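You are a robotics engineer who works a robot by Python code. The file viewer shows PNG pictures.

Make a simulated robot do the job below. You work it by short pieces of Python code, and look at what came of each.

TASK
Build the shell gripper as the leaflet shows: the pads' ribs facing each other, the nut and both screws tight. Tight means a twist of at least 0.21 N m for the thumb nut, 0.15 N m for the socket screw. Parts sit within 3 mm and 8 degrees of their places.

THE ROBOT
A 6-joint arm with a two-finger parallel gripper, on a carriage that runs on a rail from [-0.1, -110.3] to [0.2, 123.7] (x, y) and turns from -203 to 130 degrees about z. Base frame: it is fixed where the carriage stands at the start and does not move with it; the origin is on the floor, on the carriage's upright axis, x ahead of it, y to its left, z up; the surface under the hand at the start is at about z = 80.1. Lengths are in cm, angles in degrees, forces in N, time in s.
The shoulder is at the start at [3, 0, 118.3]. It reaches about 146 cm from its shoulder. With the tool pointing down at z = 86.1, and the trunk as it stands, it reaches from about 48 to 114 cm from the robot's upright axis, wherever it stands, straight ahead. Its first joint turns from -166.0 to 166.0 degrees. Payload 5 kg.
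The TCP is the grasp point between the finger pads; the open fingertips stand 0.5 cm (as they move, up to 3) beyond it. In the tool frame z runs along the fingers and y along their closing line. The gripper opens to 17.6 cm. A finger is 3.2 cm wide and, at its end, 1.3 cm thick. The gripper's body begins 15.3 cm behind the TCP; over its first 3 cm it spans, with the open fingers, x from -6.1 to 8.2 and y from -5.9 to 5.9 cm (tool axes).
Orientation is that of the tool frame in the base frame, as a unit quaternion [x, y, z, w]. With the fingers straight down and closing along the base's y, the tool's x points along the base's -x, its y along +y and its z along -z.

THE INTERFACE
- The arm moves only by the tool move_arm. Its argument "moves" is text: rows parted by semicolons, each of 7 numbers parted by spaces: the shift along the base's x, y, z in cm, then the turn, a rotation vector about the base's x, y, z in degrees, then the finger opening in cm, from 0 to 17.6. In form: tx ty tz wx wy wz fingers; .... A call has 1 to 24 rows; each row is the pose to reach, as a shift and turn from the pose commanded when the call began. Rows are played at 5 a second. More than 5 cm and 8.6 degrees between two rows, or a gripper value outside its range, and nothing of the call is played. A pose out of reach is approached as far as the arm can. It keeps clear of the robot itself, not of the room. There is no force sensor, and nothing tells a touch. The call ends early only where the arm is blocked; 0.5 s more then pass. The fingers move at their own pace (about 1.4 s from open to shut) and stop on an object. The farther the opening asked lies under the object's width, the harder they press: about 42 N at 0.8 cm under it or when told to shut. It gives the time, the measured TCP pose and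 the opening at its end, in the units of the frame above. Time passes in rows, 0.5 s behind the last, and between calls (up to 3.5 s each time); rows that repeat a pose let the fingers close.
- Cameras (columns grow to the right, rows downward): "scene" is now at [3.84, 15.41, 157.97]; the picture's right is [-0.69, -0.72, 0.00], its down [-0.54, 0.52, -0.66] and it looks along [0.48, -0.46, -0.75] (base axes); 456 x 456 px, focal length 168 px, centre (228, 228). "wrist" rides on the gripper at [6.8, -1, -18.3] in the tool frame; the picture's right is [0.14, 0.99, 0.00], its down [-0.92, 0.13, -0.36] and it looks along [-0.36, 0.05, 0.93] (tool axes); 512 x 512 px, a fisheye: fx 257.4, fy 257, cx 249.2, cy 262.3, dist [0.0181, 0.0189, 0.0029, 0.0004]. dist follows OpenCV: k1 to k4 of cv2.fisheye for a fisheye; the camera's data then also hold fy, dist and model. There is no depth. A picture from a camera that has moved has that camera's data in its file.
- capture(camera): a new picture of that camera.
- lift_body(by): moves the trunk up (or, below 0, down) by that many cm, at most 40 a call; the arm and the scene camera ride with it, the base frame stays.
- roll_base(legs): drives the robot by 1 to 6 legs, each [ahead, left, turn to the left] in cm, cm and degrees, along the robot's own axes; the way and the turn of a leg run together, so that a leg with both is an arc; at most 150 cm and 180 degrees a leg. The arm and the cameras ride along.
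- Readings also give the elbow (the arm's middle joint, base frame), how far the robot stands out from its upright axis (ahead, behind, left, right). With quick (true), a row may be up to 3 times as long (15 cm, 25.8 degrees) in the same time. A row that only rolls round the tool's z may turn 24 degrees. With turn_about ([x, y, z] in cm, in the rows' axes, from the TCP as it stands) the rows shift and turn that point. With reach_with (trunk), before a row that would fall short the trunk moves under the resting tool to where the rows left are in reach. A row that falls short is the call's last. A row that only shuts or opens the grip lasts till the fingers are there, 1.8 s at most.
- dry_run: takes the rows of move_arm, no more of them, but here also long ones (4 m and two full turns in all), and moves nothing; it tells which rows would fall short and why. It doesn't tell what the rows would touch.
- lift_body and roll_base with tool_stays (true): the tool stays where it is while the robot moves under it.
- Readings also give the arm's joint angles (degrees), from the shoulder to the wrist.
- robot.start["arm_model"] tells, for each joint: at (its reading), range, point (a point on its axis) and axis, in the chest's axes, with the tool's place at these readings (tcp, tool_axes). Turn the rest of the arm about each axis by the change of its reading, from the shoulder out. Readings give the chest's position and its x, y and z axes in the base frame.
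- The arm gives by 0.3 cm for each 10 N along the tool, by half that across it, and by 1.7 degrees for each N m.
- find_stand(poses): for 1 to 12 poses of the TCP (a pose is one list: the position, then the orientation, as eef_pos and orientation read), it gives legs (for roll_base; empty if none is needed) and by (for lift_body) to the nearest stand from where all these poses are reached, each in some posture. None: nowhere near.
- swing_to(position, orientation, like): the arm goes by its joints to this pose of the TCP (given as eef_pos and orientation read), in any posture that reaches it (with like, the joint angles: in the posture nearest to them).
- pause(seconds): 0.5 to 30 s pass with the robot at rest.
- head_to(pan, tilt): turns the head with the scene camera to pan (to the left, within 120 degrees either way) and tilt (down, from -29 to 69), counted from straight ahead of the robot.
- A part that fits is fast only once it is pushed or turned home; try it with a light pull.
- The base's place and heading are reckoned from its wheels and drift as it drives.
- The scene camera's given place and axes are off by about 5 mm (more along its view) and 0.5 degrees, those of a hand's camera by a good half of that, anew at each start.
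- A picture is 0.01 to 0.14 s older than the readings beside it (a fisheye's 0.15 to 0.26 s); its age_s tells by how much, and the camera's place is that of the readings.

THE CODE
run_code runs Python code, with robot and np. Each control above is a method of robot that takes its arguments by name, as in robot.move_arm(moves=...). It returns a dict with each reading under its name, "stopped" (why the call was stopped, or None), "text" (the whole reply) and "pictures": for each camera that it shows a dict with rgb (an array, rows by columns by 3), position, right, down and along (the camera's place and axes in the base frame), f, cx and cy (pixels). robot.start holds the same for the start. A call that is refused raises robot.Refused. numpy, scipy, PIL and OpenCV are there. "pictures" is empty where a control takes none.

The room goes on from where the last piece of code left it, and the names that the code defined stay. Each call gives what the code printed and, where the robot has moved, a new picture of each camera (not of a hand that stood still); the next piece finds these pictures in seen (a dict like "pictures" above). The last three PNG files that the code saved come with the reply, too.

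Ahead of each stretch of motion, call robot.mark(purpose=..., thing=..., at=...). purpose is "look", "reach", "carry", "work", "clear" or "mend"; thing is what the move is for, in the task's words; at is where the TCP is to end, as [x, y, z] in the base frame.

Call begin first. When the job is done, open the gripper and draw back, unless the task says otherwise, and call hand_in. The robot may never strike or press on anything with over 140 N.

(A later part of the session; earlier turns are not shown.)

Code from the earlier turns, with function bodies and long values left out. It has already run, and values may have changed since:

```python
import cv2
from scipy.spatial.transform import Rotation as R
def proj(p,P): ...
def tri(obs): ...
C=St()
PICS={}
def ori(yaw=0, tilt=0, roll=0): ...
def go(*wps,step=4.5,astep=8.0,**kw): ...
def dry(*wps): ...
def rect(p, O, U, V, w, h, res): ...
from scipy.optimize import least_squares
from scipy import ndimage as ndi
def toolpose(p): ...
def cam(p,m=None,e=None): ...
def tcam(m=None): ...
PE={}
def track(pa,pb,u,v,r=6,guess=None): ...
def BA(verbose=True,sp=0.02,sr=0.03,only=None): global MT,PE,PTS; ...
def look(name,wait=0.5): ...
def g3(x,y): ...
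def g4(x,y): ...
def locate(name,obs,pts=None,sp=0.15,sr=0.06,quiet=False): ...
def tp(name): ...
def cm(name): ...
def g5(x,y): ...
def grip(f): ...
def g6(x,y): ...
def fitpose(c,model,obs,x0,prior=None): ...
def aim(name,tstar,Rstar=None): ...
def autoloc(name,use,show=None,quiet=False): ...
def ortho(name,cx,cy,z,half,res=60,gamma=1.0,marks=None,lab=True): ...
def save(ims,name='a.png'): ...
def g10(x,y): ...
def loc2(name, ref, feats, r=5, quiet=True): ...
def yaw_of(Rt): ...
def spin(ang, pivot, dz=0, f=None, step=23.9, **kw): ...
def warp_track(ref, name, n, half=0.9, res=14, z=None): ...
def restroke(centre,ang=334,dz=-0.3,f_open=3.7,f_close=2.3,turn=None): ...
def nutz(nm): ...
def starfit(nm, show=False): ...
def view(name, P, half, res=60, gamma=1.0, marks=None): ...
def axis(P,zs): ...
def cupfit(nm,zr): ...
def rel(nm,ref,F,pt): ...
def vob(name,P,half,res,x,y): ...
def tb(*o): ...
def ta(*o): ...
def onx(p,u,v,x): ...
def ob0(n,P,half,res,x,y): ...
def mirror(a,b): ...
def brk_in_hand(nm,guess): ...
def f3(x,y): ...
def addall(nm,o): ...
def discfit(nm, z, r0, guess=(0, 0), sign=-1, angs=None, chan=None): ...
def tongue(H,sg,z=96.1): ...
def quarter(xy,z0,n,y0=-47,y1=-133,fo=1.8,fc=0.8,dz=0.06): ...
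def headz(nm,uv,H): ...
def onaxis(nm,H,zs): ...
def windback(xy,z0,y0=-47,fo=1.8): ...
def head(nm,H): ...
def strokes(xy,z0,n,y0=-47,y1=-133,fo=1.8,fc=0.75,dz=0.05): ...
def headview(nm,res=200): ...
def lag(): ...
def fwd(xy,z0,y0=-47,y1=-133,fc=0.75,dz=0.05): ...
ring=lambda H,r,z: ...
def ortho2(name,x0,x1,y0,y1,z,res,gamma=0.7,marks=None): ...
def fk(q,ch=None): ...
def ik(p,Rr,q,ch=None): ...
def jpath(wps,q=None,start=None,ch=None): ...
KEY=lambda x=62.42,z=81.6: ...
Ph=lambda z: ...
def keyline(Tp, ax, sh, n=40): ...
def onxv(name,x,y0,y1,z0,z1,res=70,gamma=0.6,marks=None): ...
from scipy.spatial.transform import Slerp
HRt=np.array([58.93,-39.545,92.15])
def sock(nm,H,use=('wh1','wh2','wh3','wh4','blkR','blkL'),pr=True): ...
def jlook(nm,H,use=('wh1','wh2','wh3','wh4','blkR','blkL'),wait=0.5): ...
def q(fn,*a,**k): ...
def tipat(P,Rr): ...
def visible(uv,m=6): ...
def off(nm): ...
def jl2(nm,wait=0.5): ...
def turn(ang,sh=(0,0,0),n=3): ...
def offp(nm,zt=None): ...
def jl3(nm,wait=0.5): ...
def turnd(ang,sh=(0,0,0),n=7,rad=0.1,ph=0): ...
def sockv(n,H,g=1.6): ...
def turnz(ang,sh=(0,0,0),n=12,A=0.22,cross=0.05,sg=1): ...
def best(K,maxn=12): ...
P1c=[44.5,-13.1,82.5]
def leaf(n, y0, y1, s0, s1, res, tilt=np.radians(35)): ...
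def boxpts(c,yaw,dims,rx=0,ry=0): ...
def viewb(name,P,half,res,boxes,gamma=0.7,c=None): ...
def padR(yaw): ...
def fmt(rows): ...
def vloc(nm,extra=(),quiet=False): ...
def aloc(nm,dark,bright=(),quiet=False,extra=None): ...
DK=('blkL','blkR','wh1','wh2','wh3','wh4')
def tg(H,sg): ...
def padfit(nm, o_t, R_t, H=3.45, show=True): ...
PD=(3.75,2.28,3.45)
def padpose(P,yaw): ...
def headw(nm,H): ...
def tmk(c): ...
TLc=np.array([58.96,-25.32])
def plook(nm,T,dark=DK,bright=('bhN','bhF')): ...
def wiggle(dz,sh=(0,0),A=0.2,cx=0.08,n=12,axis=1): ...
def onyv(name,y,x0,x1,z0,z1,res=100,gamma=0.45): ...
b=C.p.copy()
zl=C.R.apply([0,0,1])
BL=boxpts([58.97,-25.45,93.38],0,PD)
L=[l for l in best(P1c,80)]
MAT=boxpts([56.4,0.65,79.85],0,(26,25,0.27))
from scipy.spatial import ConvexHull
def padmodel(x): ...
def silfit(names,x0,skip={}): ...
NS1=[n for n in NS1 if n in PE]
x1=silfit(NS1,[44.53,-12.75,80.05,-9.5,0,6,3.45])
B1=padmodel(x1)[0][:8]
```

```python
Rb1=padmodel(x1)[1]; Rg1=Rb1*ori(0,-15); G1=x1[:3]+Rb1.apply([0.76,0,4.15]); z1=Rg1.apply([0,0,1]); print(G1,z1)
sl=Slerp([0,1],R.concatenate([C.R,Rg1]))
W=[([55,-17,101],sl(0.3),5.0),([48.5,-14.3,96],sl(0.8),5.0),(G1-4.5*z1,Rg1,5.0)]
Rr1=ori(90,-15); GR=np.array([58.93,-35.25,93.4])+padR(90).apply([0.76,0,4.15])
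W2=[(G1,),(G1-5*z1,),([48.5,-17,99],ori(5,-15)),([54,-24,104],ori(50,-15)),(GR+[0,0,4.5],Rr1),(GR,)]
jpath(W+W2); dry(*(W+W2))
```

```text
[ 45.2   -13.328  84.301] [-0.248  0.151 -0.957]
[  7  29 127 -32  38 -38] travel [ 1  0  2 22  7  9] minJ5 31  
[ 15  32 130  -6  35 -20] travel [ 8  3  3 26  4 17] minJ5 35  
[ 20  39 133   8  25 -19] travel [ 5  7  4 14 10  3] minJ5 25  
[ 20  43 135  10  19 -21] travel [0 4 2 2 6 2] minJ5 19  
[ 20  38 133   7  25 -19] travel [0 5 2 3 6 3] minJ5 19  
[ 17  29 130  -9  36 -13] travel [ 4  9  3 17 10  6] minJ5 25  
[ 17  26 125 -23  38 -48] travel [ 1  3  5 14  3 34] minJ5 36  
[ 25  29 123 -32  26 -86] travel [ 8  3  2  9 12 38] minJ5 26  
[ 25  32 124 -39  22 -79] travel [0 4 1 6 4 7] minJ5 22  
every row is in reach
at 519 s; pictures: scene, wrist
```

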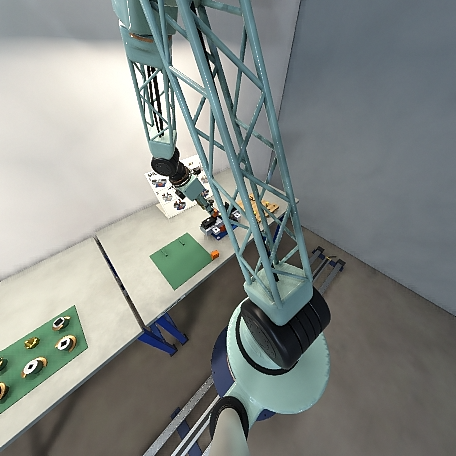

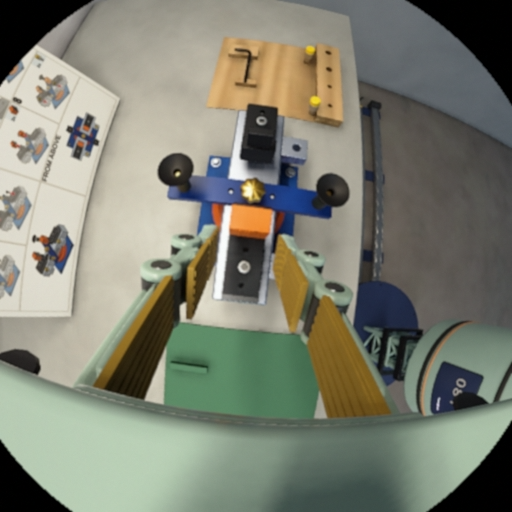

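```python
robot.mark(purpose='reach',thing='pad',at=G1.tolist())
go(*W); look('t0'); t,Rt=aloc('t0',('blkL','blkR')); print('true-cmd',t-C.p)
save([viewb('t0',P1c,4.5,100,[B1],0.7),cv2.resize(PICS['t0']['rgb'],(900,900),interpolation=cv2.INTER_CUBIC)],'a.png')
```

```text
t 521.9 pos [45.98, -14.1, 88.39] err [-0.337 -0.091 -0.216] rot err [-0.079  0.135  0.127] gap 4.94 J [20.4, 38.5, 0.0, 133.7, 7.3, 24.7, -19.1] stopped None
t0 tool [ 45.976 -13.98   88.516] -cmd [-0.341  0.03  -0.09 ] read-tool [ 0.024 -0.14  -0.136] rot [-0.106  0.011  0.078] gap 4.94 J [20.4, 38.5, 0.0, 133.7, 7.4, 24.5, -19.1]
Traceback (most recent call last):
  File "code158", line 11, in aloc
    t,Rt=locate(nm,o,quiet=quiet or it==0); c=cm(nm)
         ~~~~~~^^^^^^^^^^^^^^^^^^^^^^^^^^^
  File "code17", line 6, in locate
    s=least_squares(f,np.zeros(6),loss='soft_l1',f_scale=2); PE[name]=s.x
  File "code17", line 5, in <lambda>
    f=lambda e: np.r_[((proj(cam(p,None,e),P)-UV)/sg).ravel(),e[:3]/sp,e[3:]/sr]
                        ~~~~^^^^^^^^^^^^^^^^^
  File "code2", line 21, in proj
    P=np.asarray(P,float); Q=P-np.array(p['position'])
                             ~^~~~~~~~~~~~~~~~~~~~~~~~
ValueError: operands could not be broadcast together with shapes (0,) (3,)
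at 522 s; pictures: scene, wrist
```

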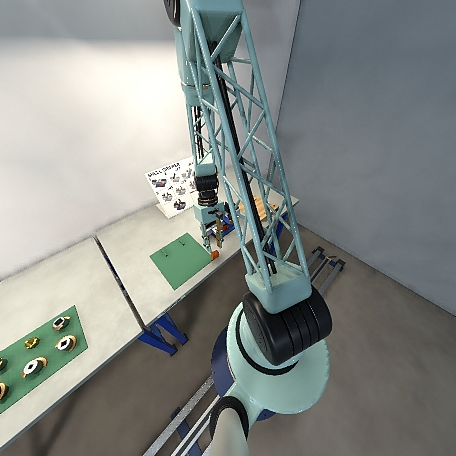

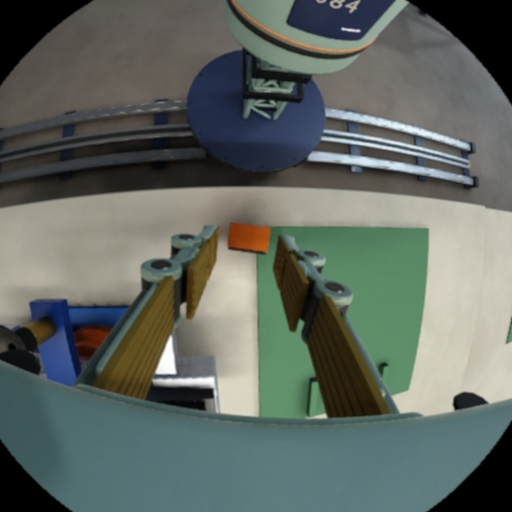

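```python
t,Rt=toolpose(PICS['t0']); o1=Rt.inv().apply(x1[:3]-t); R1t=Rt.inv()*Rb1
im=padfit('t0',o1,R1t); save([viewb('t0',P1c,4.5,100,[B1],0.7)[:440*2,:560].copy(),np.vstack([im,im*0])],'a.png')
```

```text
{'front': [1.055, 1.075], 'back': [-1.055, -1.095], 'backbot': [-1.215, -1.235], 'left': [1.965, 2.005], 'right': [-1.735, -1.735]}
at 522 s; pictures: a.png
```

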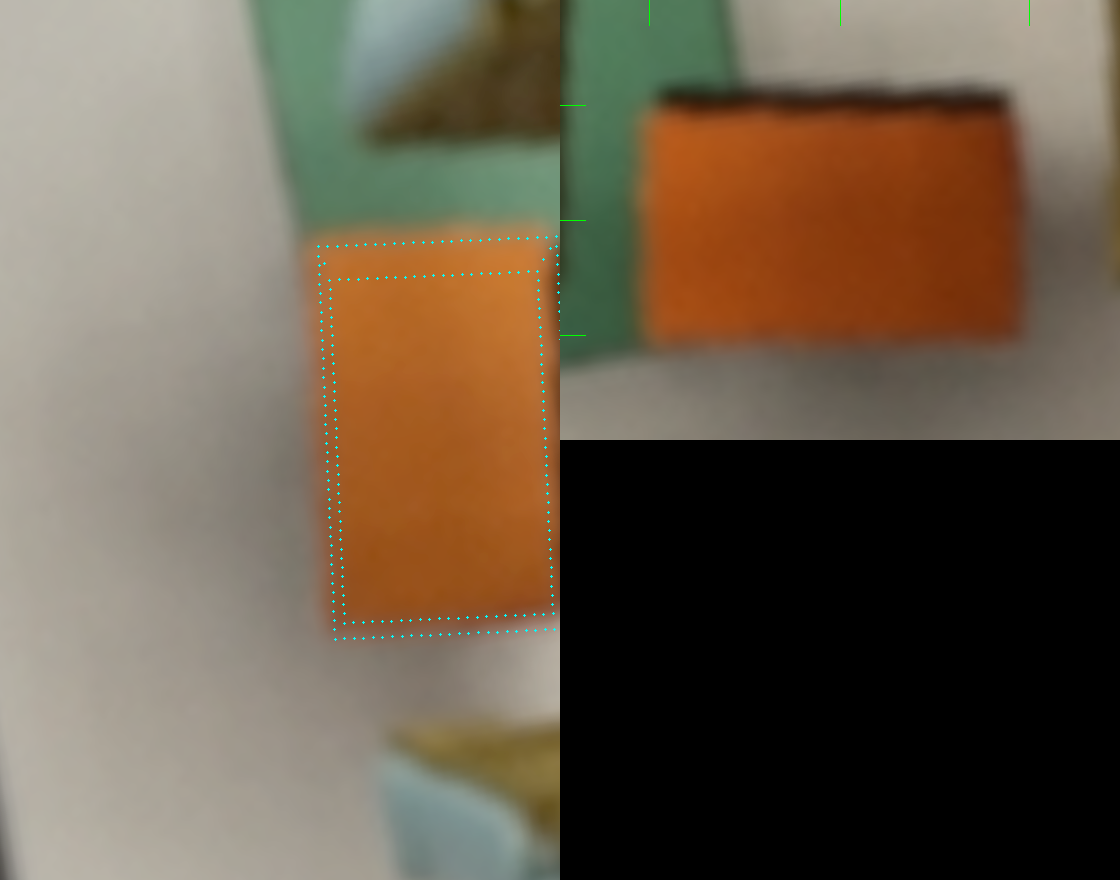

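```python
G1c=G1+[0.18,0.08,0.12]
go((G1c-1.5*z1,None,4.9,1.6),(G1c,None,4.7,1.0)); look('t1')
def rawfit(nm):
    t,Rt=toolpose(PICS[nm]); return padfit(nm,Rt.inv().apply(x1[:3]-t),Rt.inv()*Rb1)
im1=rawfit('t1')
go((None,None,4.1),(None,None,2.9)); look('t2'); im2=rawfit('t2')
save([im1,im2],'a.png')
```

```text
t 523.7 pos [45.19, -13.26, 84.11] err [-0.19  -0.012 -0.311] rot err [0.034 0.127 0.112] gap 4.71 J [19.9, 42.8, 0.0, 135.0, 10.1, 19.1, -21.5] stopped None
t1 tool [ 45.238 -13.192  84.234] -cmd [-0.142  0.056 -0.187] read-tool [-0.048 -0.068 -0.124] rot [0.067 0.037 0.061] gap 4.71 J [19.9, 42.8, 0.0, 135.0, 10.1, 19.1, -21.5]
{'front': [1.165, 1.195], 'back': [-1.205, -1.085], 'backbot': [-1.125, -1.225], 'left': [1.905, 1.965], 'right': [-1.785, -1.825]}
t 525.2 pos [45.18, -13.26, 84.12] err [-0.2   -0.012 -0.301] rot err [0.147 0.118 0.097] gap 3.84 J [19.9, 42.8, 0.0, 135.0, 10.1, 19.1, -21.5] stopped None
t2 tool [ 45.238 -13.196  84.243] -cmd [-0.142  0.052 -0.178] read-tool [-0.058 -0.064 -0.123] rot [0.055 0.038 0.063] gap 3.84 J [19.9, 42.8, 0.0, 135.0, 10.1, 19.1, -21.5]
{'front': [1.175, 1.205], 'back': [-1.195, -1.055], 'backbot': [-1.095, -1.225], 'left': [1.915, 1.925], 'right': [-1.715, -1.955]}
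at 526 s; pictures: scene, wrist, a.png
```

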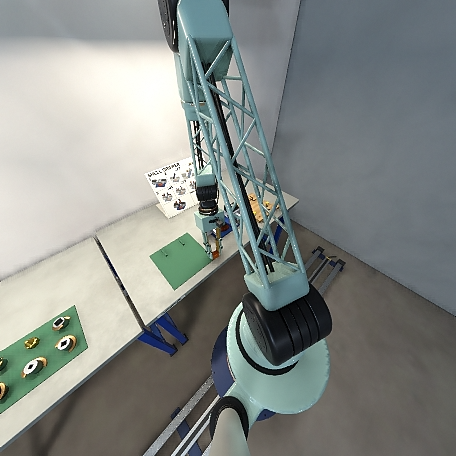

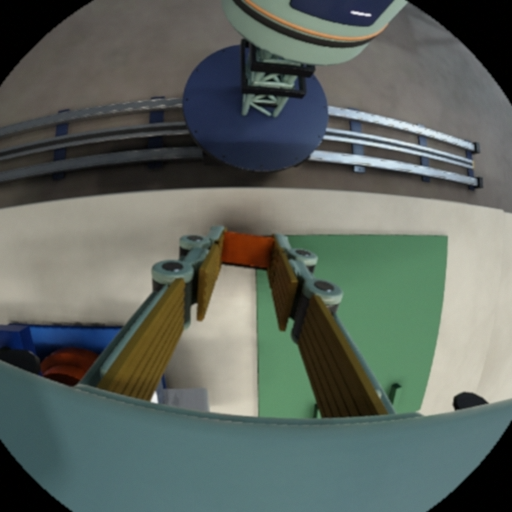

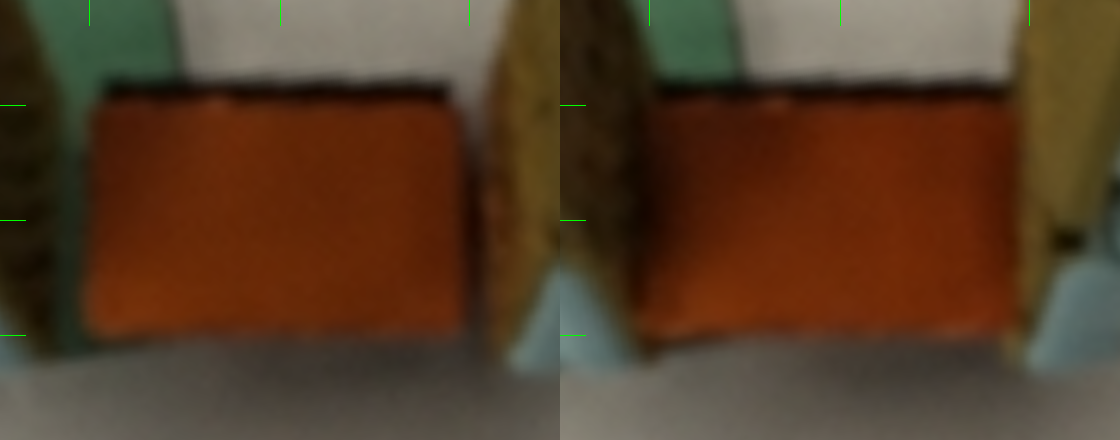

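```python
t,Rt=toolpose(PICS['t2']); t=t+[0,0,-0.06]
R_t=Rt.inv()*Rb1; o_t=Rt.inv().apply(x1[:3]-t)+R_t.apply([0.045,0.06,0]); print(o_t,R_t.as_euler('ZYX',degrees=True))
TRc=np.array([58.95,-35.27])
pa,Ra_=padpose([*TRc,96.6],90); robot.mark(purpose='carry',thing='pad',at=padpose([*TRc,93.4],90)[0].tolist())
sl=Slerp([0,1],R.concatenate([C.R,Ra_]))
W=[(C.p+[0.3,0,3],None,None,1.5),([48.5,-16,98],sl(0.2)),([53.5,-23,103.5],sl(0.55)),(pa+[-0.3,1.0,2.3],sl(0.97)),(pa,Ra_,None,1.3)]
dry(*W); go(*W)
P,t,Rt=plook('t3',TRc); print(headw('t3',HRt))
save([padfit('t3',o_t,R_t),cv2.resize(PICS['t3']['rgb'],(440,440),interpolation=cv2.INTER_CUBIC)],'a.png')
save([ortho(n,58.94,-35.37,96.1,2.0,res=100,gamma=0.55,marks=tmk([58.94,-35.37])) for n in ['s0','s5','s15','r6']],'b.png')
```

```text
[-0.337 -0.065  4.07 ] [-179.94    15.053  179.968]
every row is in reach
t 530.0 pos [58.75, -34.75, 100.67] err [-0.138 -0.212  0.052] rot err [ 0.19  -0.117  0.033] gap 3.84 J [25.1, 29.5, 0.0, 123.1, -33.9, 24.5, -84.4] stopped None
t3 pad-target [-0.125  0.01 ] z 96.69 ypr [89.878 -0.151 -0.196] true-cmd [-0.138 -0.     0.089] rot [ 0.151 -0.196 -0.123] gap 3.84
[[ 58.932 -39.557]
 [ 58.913 -39.548]
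 [ 58.94  -39.505]]
{'front': [1.605, 1.135], 'back': [-1.155, -1.165], 'backbot': [-1.305, -1.315], 'left': [1.875, 1.855], 'right': [-1.405, -1.835]}
at 530 s; pictures: scene, wrist, a.png, b.png
```

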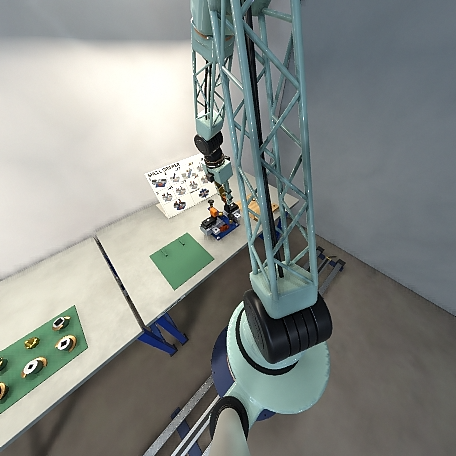

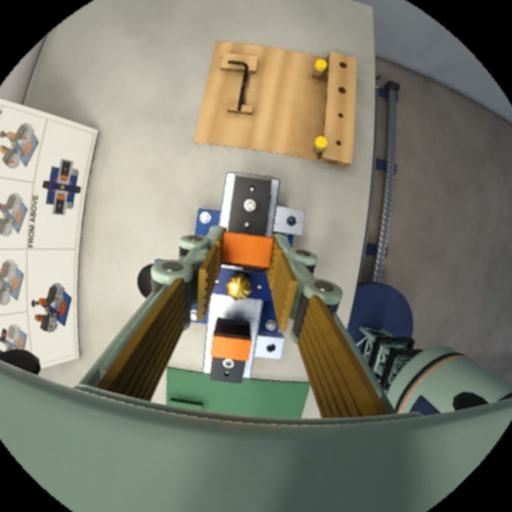

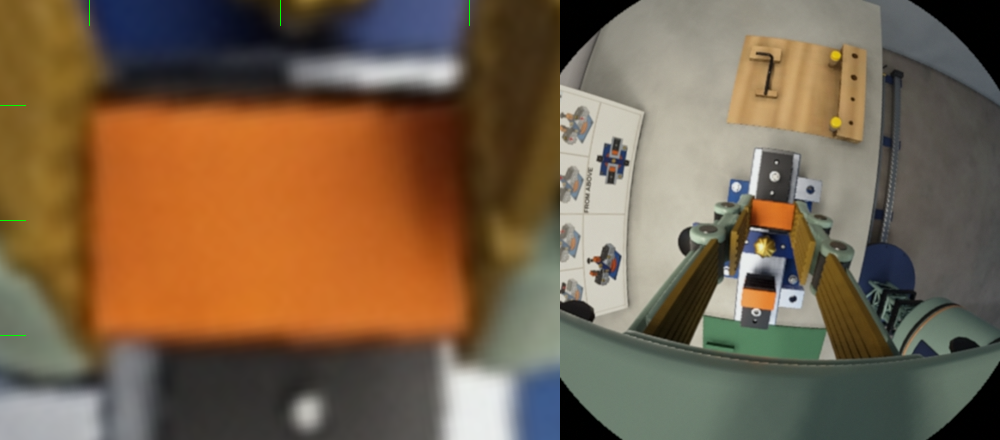

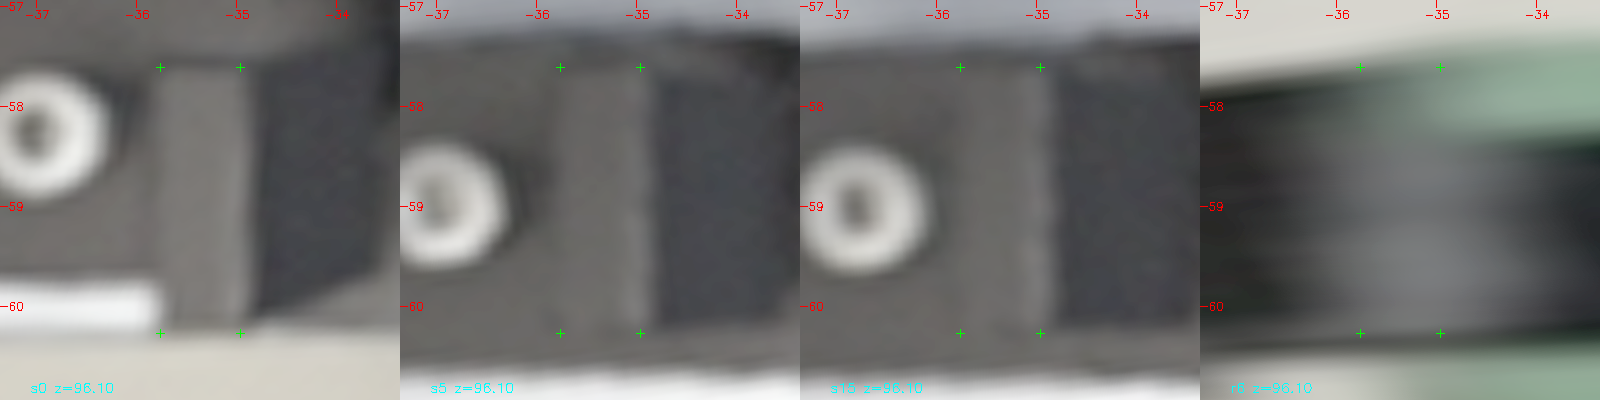

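```python
TRc=np.array([58.93,-35.23]); robot.mark(purpose='work',thing='pad',at=padpose([*TRc,93.4],90)[0].tolist())
b=C.p+[0.11,0.03,0]
q(go,(b+[0,0,-0.3],),(b+[0,0,-0.9],None,None,0.2))
P,t,Rt=plook('t4',TRc)
```

```text
t4 pad-target [-0.001  0.081] z 95.53 ypr [89.939 -0.147 -0.149] true-cmd [-0.14   0.081 -0.168] rot [ 0.147 -0.149 -0.061] gap 3.84
at 532 s; pictures: scene, wrist
```

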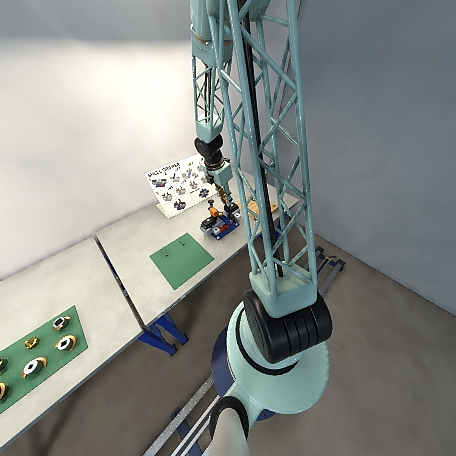

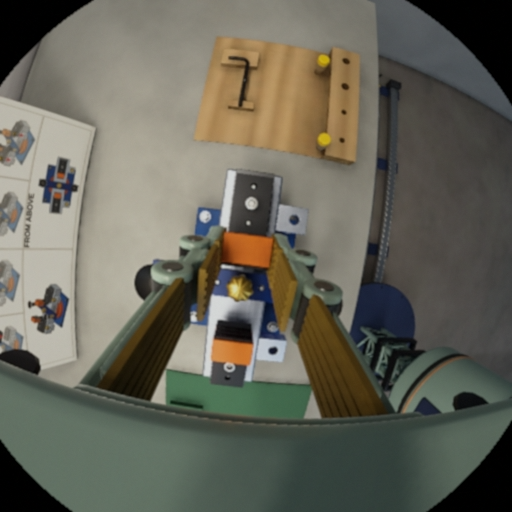

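```python
b=C.p+[0,-0.03,0]
q(go,(b+[0,0,-2.2],None,None,0.55),(b+[0,0,-3.4],None,None,0.3))
P,t,Rt=plook('t5',TRc)
save([padfit(n,o_t,R_t) for n in ['t4','t5']],'a.png')
```

```text
t5 pad-target [-0.02   0.051] z 93.23 ypr [89.796  0.384 -0.384] true-cmd [-0.174  0.118  0.922] rot [-0.384 -0.383 -0.202] gap 3.84
{'front': [1.625, 1.135], 'back': [-1.155, -1.175], 'backbot': [-1.305, -1.335], 'left': [1.875, 1.845], 'right': [-1.745, -1.845]}
{'front': [1.155, 1.155], 'back': [-1.155, -1.175], 'backbot': [-1.325, -1.355], 'left': [1.935, 1.905], 'right': [-1.765, -1.825]}
at 535 s; pictures: scene, wrist, a.png
```

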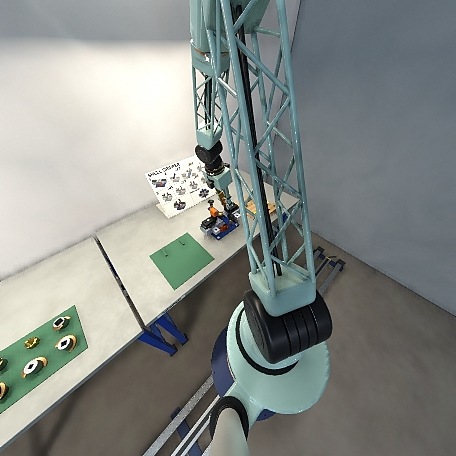

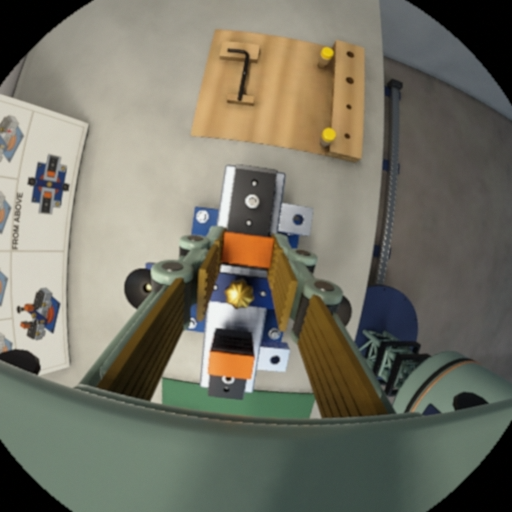

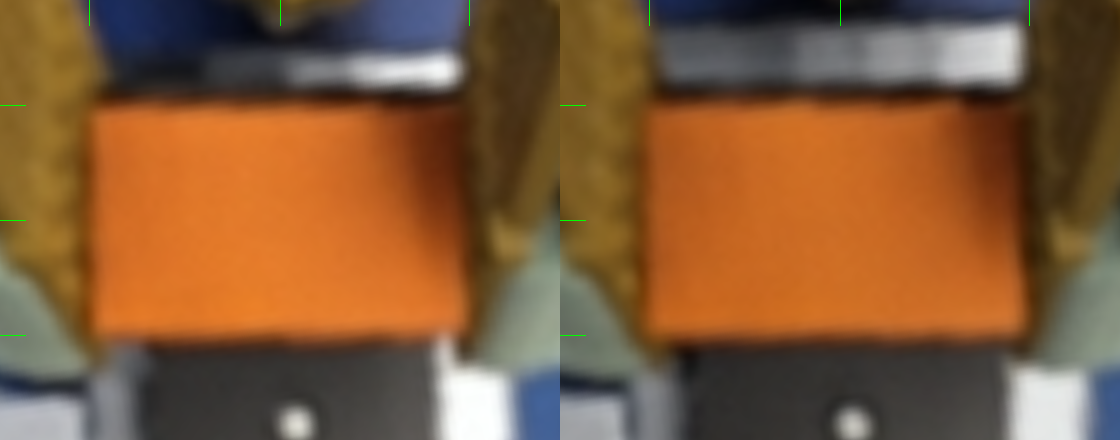

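```python
zr=C.R.apply([0,0,1]); robot.mark(purpose='clear',thing='pad',at=(C.p+[0,0,0.75]-4.5*zr).tolist())
b=C.p+[0,0,0.75]
go((b,None,None,0.4),(None,None,4.3),(None,None,4.9),(b-4.6*zr,None,5.0,2.3))
look('t6'); t,Rt=aloc('t6',DK,('bhN','bhF'))
for n in ['k5','k6','k7','r3','r4','k0','k1','r6']: aloc(n,('wh1','wh2','wh4'),quiet=True) if n not in PE else None
def side(n,P,half=3,res=70,g=0.6):
    c=cm(n); d=np.array(P)-c['position']; d[2]=0; d/=np.linalg.norm(d); U=np.cross(d,[0,0,1.])
    im=rect(c,np.array([P[0],P[1],85.6])-half*U,U,[0,0,-1],2*half,6.6,res); im=(255*(im/255.)**g).astype(np.uint8).copy()
    for k in np.arange(79.5,85.6,0.5):
        v=int((85.6-k)*res); cv2.line(im,(0,v),(7,v),(255,0,0),1); cv2.putText(im,'%.1f'%k,(8,v+4),0,0.38,(255,0,0),1)
    for k in (-1,0,1): cv2.line(im,(int((half+k)*res),0),(int((half+k)*res),12),(255,0,0),1)
    dd=np.array([P[0],P[1],82.5])-c['position']; cv2.putText(im,'%s off-vert %.0f'%(n,np.degrees(np.arccos(-dd[2]/np.linalg.norm(dd)))),(60,im.shape[0]-8),0,0.45,(255,0,0),1)
    return im
save([[side(n,PTS[k],2.3,80) for n in ['k6','r4','k1','s5']] for k in ['plugA','plugB']],'a.png')
```

```text
t 537.0 pos [58.84, -33.38, 101.45] err [-0.16  -0.037 -0.06 ] rot err [0.019 0.054 0.092] gap 4.95 J [23.9, 28.7, 0.0, 123.4, -33.4, 25.6, -84.0] stopped None
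t6 tool [ 58.783 -33.381 101.443] -cmd [-0.217 -0.038 -0.067] read-tool [0.057 0.001 0.007] rot [-0.104  0.118 -0.023] gap 4.99 J [23.9, 28.7, 0.0, 123.4, -33.4, 25.6, -84.0]
t6 e [ 0.053  0.055 -0.071  0.009 -0.004  0.001] tool [ 58.836 -33.326 101.372] res {'blkR': [-0.0, -0.0], 'wh1': [-0.0, -0.0], 'wh2': [-0.1, 0.0], 'wh3': [0.1, 0.1], 'wh4': [0.0, 0.0]}
at 538 s; pictures: scene, wrist, a.png
```

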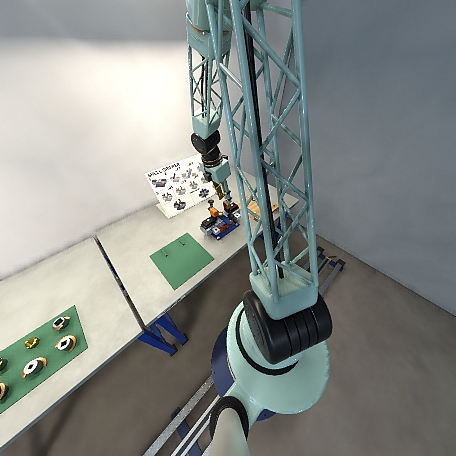

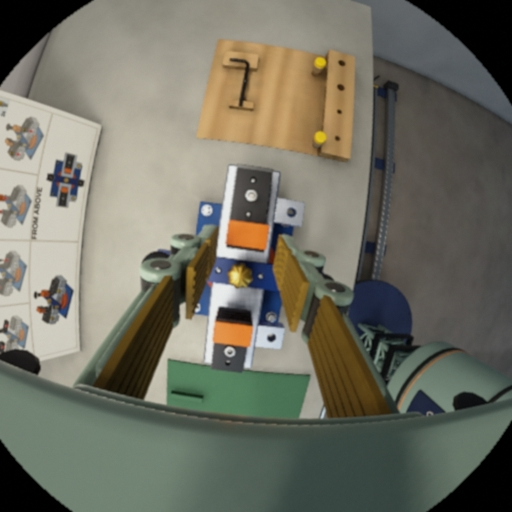

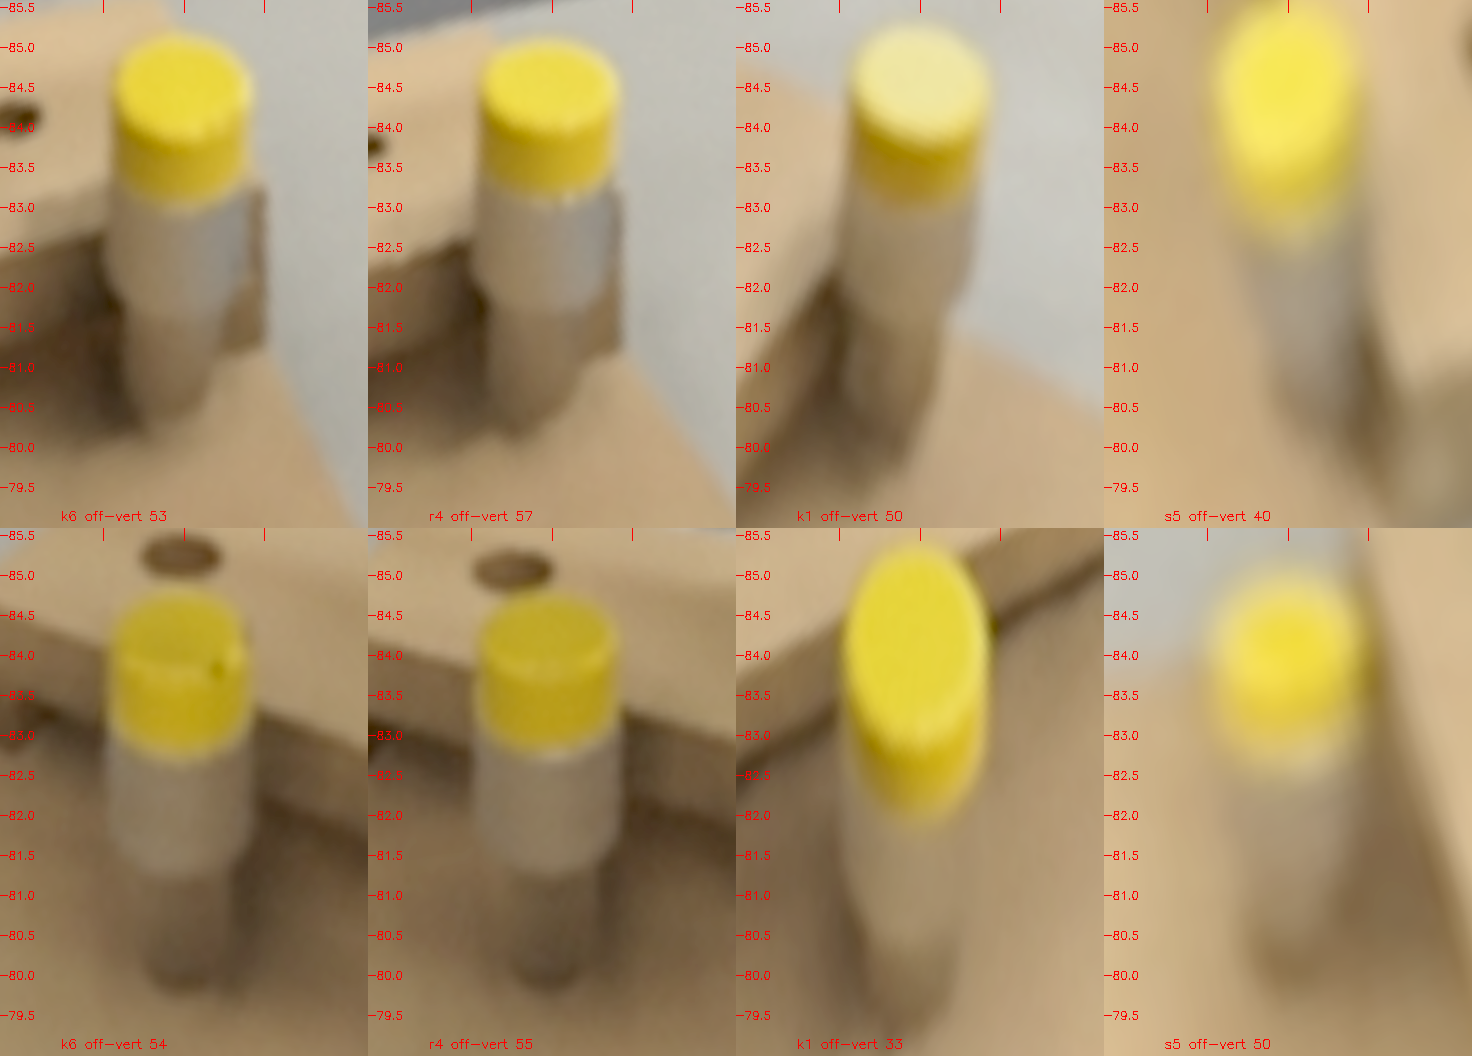

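```python
def yellow(p): 
    im=p['rgb'].astype(float); return np.clip((np.minimum(im[...,0],im[...,1]*1.15)-im[...,2])/(im.sum(2)/3+25),0,None)
PROF=[(0,0.84),(-0.85,0.84),(-0.85,0.92),(-2.25,0.92),(-2.25,0.57),(-3.9,0.57)]
def plugrings(top,ax,prof=None,n=40):
    ax=np.array(ax,float); ax/=np.linalg.norm(ax); u=np.cross([0,1,0],ax); u/=np.linalg.norm(u); v=np.cross(ax,u); a=np.linspace(0,2*np.pi,n,endpoint=False)
    return [np.array(top)+h*ax+r*(np.cos(a)[:,None]*u+np.sin(a)[:,None]*v) for h,r in (prof or PROF)]
def viewp(name,P,half,res,rings,gamma=0.6):
    c=cm(name); P=np.array(P,float); o=np.array(c['position']); d=P-o; d/=np.linalg.norm(d)
    U=np.cross(d,[0,0,1.]); U/=np.linalg.norm(U); V=np.cross(d,U)
    im=rect(c,P-half*U-half*V,U,V,2*half,2*half,res); im=(255*(im/255.)**gamma).astype(np.uint8).copy()
    for rg in rings:
        for m in rg:
            e=np.array(m)-o; e=e*((P-o)@d)/(e@d)+o-P; cv2.circle(im,(int(round((e@U+half)*res-.5)),int(round((e@V+half)*res-.5))),0,(0,0,255),-1)
    cv2.putText(im,'%s az %.0f off-vert %.0f'%(name,np.degrees(np.arctan2(d[1],d[0])),np.degrees(np.arccos(-d[2]))),(5,im.shape[0]-8),0,0.45,(255,0,0),1)
    return im
def capcen(n,top):
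    c=cm(n); p=PICS[n]; y=yellow(p); g=proj(c,np.array(top)-[0,0,0.42]); r=1.25*262/np.linalg.norm(np.array(top)-c['position'])+1.5
    vv,uu=np.mgrid[0:512,0:512]; m=np.hypot(uu-g[0],vv-g[1])<r; mx=np.percentile(y[m],80); ring=(np.hypot(uu-g[0],vv-g[1])<r+2)&~m; bg=np.median(y[ring])
    w=np.clip((y-bg)/(mx-bg)*2.5-0.75,0,1)*m
    return c,(w*uu).sum()/w.sum(),(w*vv).sum()/w.sum()
NP=['k0','k1','k5','k6','r3','r4','r6','k9','k11','r0','r1','r2','t5','t6','s5','m4','g0']
for k in ['plugA','plugB']:
    ob=[capcen(n,PTS[k]) for n in NP if visible(proj(cm(n),PTS[k]),10)]; X,res=tri(ob); print(k,X,np.round(np.abs(res).max(1),1))
    PTS[k+'c']=X
axA=np.array([0.06,0.05,1]); axB=np.array([0,0,1.])
tA=PTS['plugAc']+0.42*axA; tB=PTS['plugBc']+0.42*axB
save([[viewp(n,tA-[0,0,1.9],2.6,70,plugrings(tA,axA)) for n in ['k6','r4','k1','r6']],[viewp(n,tA-[0,0,1.9],2.6,70,plugrings(tA,axA)) for n in ['k9','t5','w11','g0']],[viewp(n,tB-[0,0,1.9],2.6,70,plugrings(tB,axB)) for n in ['k6','r4','k1','g0']]],'a.png')
```

```text
plugA [ 49.782 -51.496  84.05 ] [1.1 1.2 0.9 0.8 0.6 0.6 1.1 0.2 0.4 0.9 0.9 0.7 0.1 0.1 0.5 0.1 0.3]
plugB [ 50.703 -65.751  83.83 ] [0.8 0.3 0.7 0.7 0.4 0.4 0.7 0.4 0.3 0.3 0.2]
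at 538 s; pictures: a.png
```

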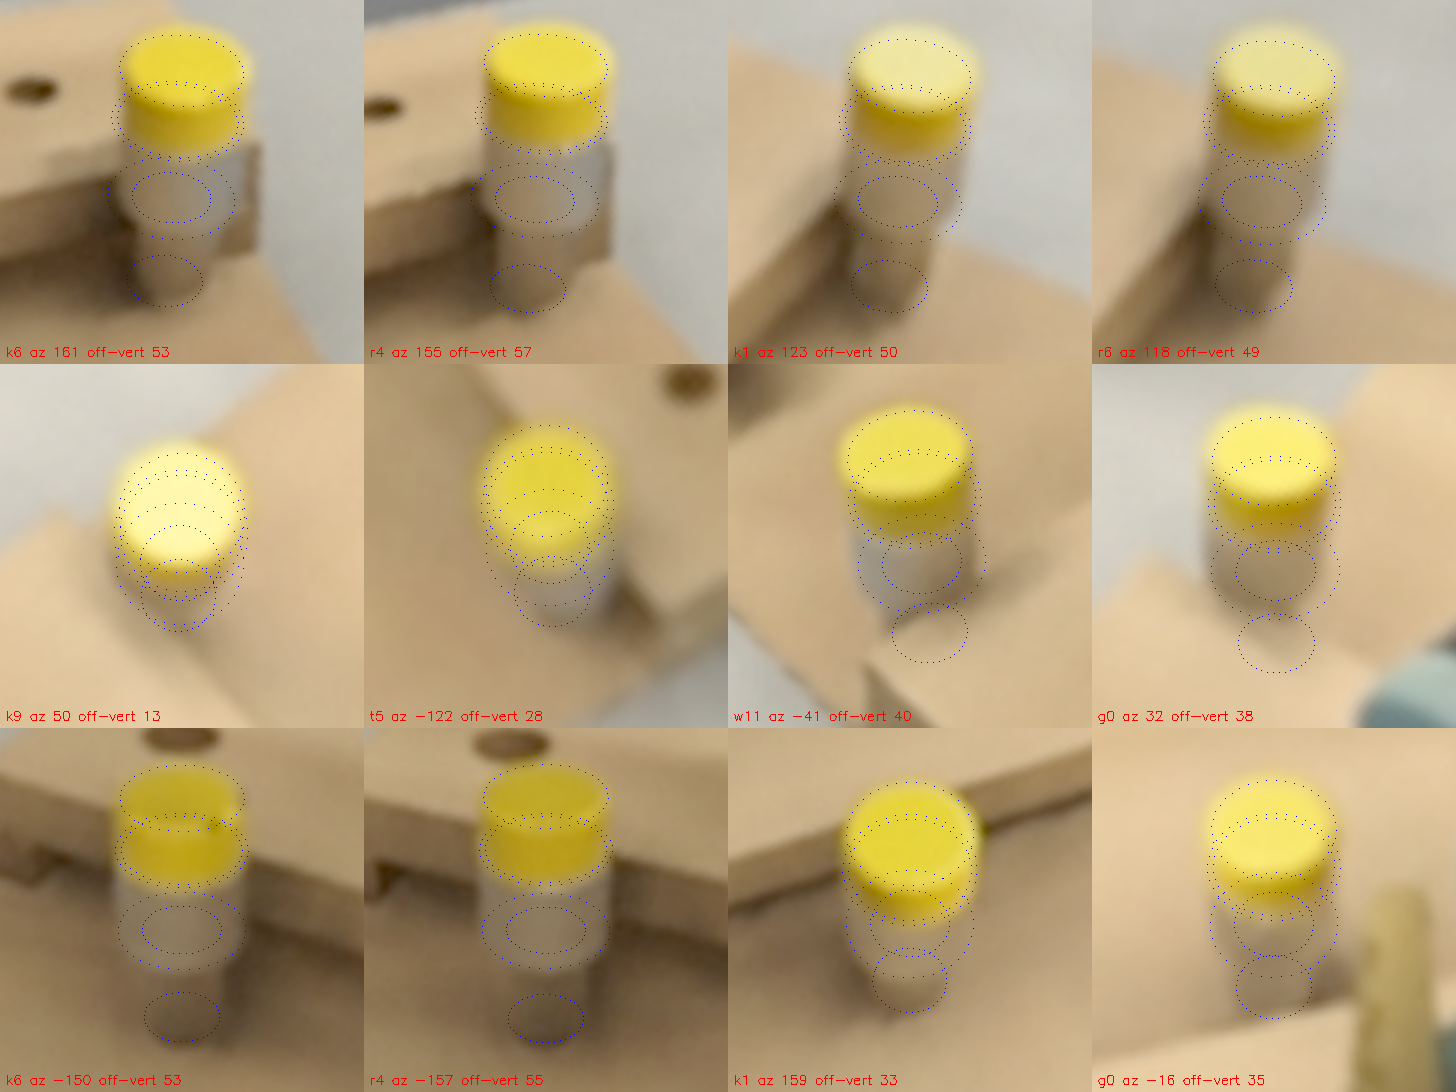

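```python
def Rax(a):
    a=np.array(a,float); a/=np.linalg.norm(a); v=np.cross([0,0,1],a); n=np.linalg.norm(v)
    return R.identity() if n<1e-9 else R.from_rotvec(v/n*np.arcsin(n))
tA=np.array([49.82,-51.42,84.6]); axA=np.array([0.06,0.01,1]); axA/=np.linalg.norm(axA)
RA=Rax(axA)*ori(0); GA=tA+1.1*axA
robot.mark(purpose='reach',thing='plug',at=GA.tolist())
sl=Slerp([0,1],R.concatenate([C.R,RA]))
W=[([55,-42,101],sl(0.45),4.0),([50.6,-50.5,94],sl(0.92),3.2),(GA+3.2*axA,RA,3.0)]
jpath(W); dry(*W); go(*W)
look('u0'); t,Rt=aloc('u0',('wh2','wh3','wh4','blkR','blkL')); print('true-cmd',t-C.p)
save([viewp('u0',tA-[0,0,1.9],2.6,150,plugrings(tA,axA)),cv2.resize(PICS['u0']['rgb'],(780,780),interpolation=cv2.INTER_CUBIC)],'a.png')
```

```text
[ 34  31 117 -20  31 -66] travel [10  3  6 13  6 18] minJ5 26  
[ 45  39 113  -8  30 -45] travel [11  7  4 12  1 21] minJ5 30  
[ 46  43 113  -6  26 -40] travel [1 4 0 2 4 5] minJ5 26  
every row is in reach
t 540.8 pos [49.91, -51.19, 89.06] err [-0.168  0.187  0.168] rot err [ 0.111 -0.226 -0.117] gap 3.04 J [46.2, 42.5, 0.0, 113.1, -6.3, 26.4, -40.3] stopped None
u0 tool [ 49.926 -51.319  88.913] -cmd [-0.152  0.058  0.02 ] read-tool [-0.026  0.119  0.097] rot [-0.269 -0.091 -0.169] gap 3.04 J [46.2, 42.4, 0.0, 113.3, -6.5, 26.2, -40.2]
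u0 e [ 0.025  0.114  0.001  0.025 -0.011  0.134] tool [ 49.95  -51.204  88.914] res {'wh2': [0.1, -0.0], 'wh3': [0.2, 0.1], 'wh4': [-0.1, 0.2], 'blkR': [-0.6, 0.3], 'blkL': [3.3, -3.8]}
true-cmd [-0.127  0.173  0.022]
at 541 s; pictures: scene, wrist, a.png
```

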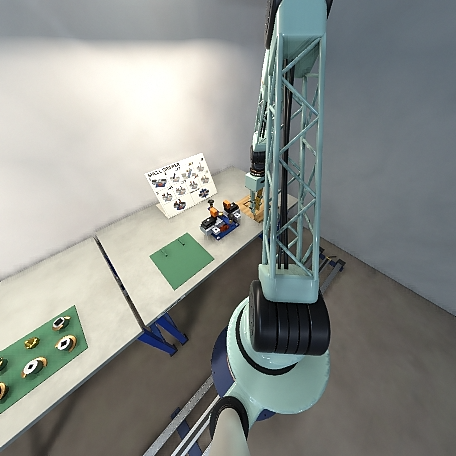

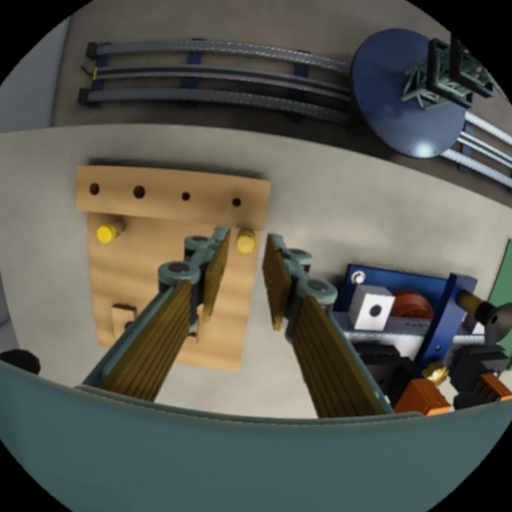

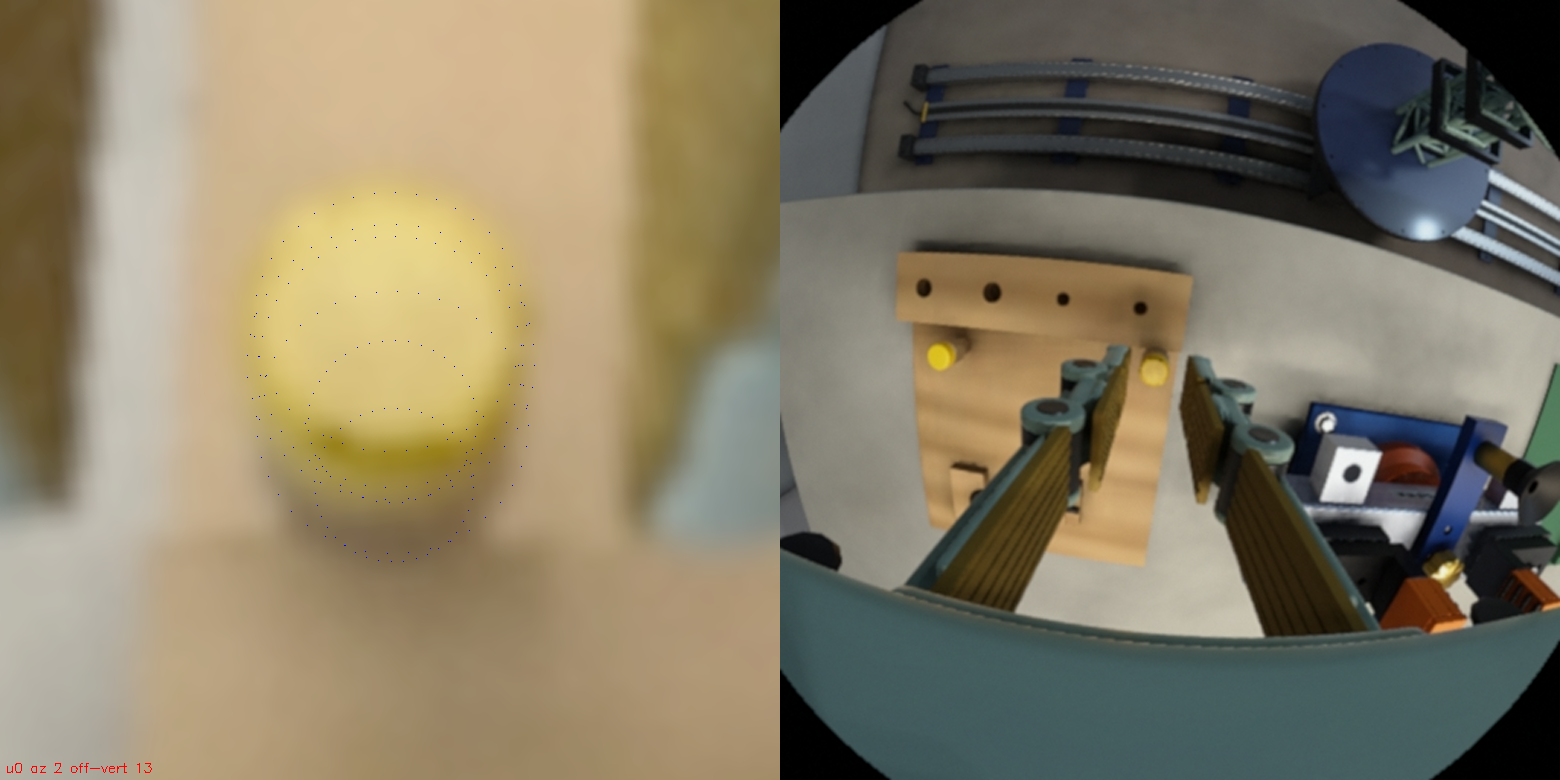

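```python
WH=('wh1','wh2','wh3','wh4','blkR')
t,Rt=aloc('u0',WH); e=t-C.p; print(e)
GAc=GA+[0.03,0.02,0]-0.8*e
go((GAc,None,2.7,1.1)); look('u1'); t,Rt=aloc('u1',WH); print('true-cmd',t-C.p,'true-goal',t-GA)
def captool(nm,z):
    c=tcam(); c['rgb']=PICS[nm]['rgb']; d=discfit(nm,z,0.85,sign=-1,chan=lambda im:im[...,1]-im[...,2],angs=np.arange(60,301,8)); return d
print('cap in tool',captool('u1',1.1),'model',Rt.inv().apply(tA-t))
save([viewp('u1',tA-[0,0,1.9],2.6,150,plugrings(tA,axA))],'a.png')
```

```text
u0 e [ 0.054  0.103 -0.045  0.003 -0.    -0.005] tool [ 49.98  -51.216  88.868] res {'wh1': [0.0, 0.0], 'wh2': [-0.1, -0.0], 'wh3': [0.1, -0.0], 'wh4': [-0.0, 0.0], 'blkR': [-0.0, 0.0]}
[-0.098  0.161 -0.024]
t 542.3 pos [49.84, -51.53, 85.76] err [-0.154 -0.012  0.043] rot err [ 0.111  0.003 -0.118] gap 2.72 J [46.3, 45.1, 0.0, 113.0, -7.1, 24.0, -39.8] stopped None
u1 tool [ 49.913 -51.571  85.729] -cmd [-0.082 -0.053  0.011] read-tool [-0.063  0.031  0.041] rot [-0.072 -0.025 -0.029] gap 2.72 J [46.3, 45.1, 0.0, 113.1, -7.1, 23.9, -39.8]
u1 e [-0.009  0.07  -0.037  0.007  0.006 -0.063] tool [ 49.903 -51.5    85.691] res {'wh1': [-0.0, -0.2], 'wh2': [-0.1, -0.1], 'wh3': [0.2, -0.1], 'wh4': [-0.0, 0.3], 'blkR': [-0.1, 0.1]}
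true-cmd [-0.091  0.018 -0.026] true-goal [ 0.018 -0.091 -0.007]
cap in tool [0.006 0.09  0.865] model [0.018 0.092 1.094]
at 543 s; pictures: scene, wrist, a.png
```

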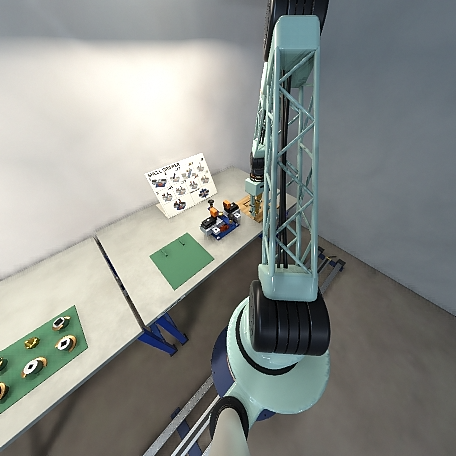

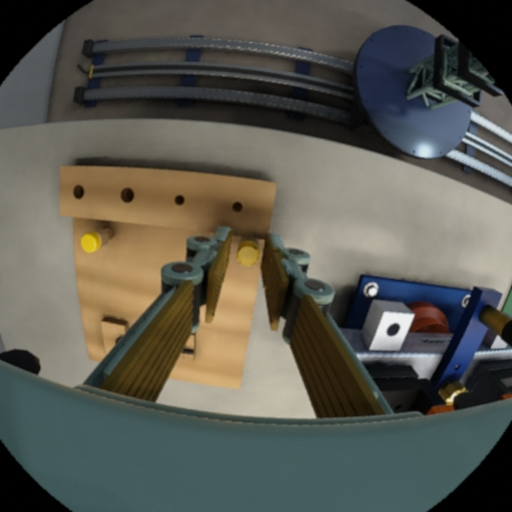

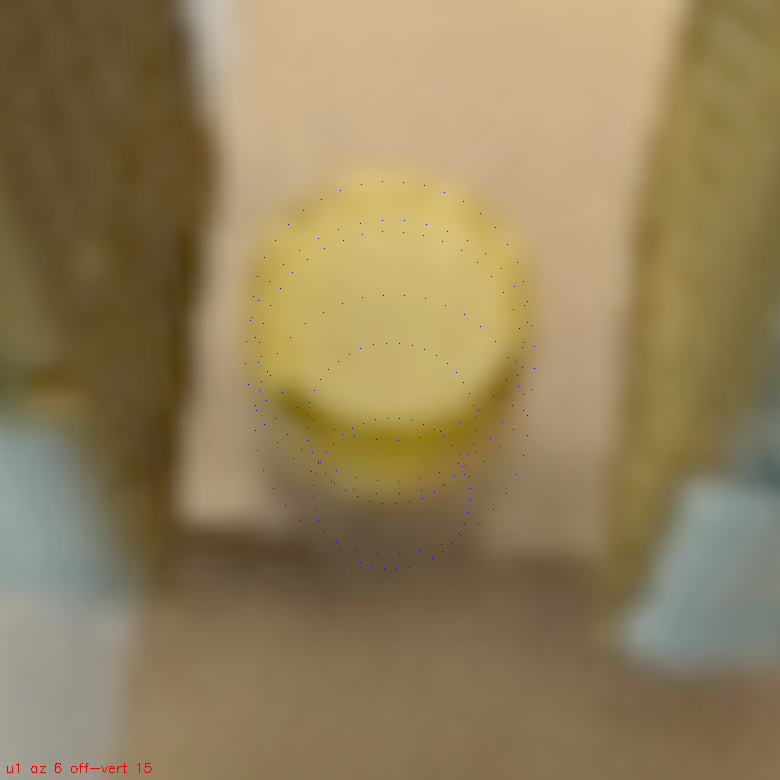

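```python
go((C.p+[0,0.13,0],None,2.3),(None,None,2.0),(None,None,1.7),(None,None,0.95))
look('u2'); t,Rt=aloc('u2',WH); print('cap in tool',captool('u2',1.1))
save([viewp(n,tA-[0,0,1.9],2.6,130,plugrings(tA,axA)) for n in ['u1','u2']],'a.png')
```

```text
t 543.8 pos [50.0, -51.54, 85.72] err [ 0.006 -0.152  0.003] rot err [0.003 0.004 0.114] gap 0.94 J [46.2, 45.1, 0.0, 113.2, -7.1, 23.8, -39.6] stopped None
u2 tool [ 49.975 -51.484  85.716] -cmd [-0.019 -0.096 -0.001] read-tool [ 0.025 -0.056  0.004] rot [-0.087  0.    -0.111] gap 0.94 J [46.2, 45.1, 0.0, 113.2, -7.1, 23.8, -39.6]
u2 e [-0.032  0.126 -0.027 -0.006  0.    -0.018] tool [ 49.943 -51.358  85.689] res {'wh1': [-0.0, -0.1], 'wh2': [-0.1, -0.1], 'wh3': [0.1, -0.1], 'wh4': [0.0, 0.4], 'blkR': [-0.0, -0.1]}
cap in tool [ 0.064 -0.183  0.9  ]
at 544 s; pictures: scene, wrist, a.png
```

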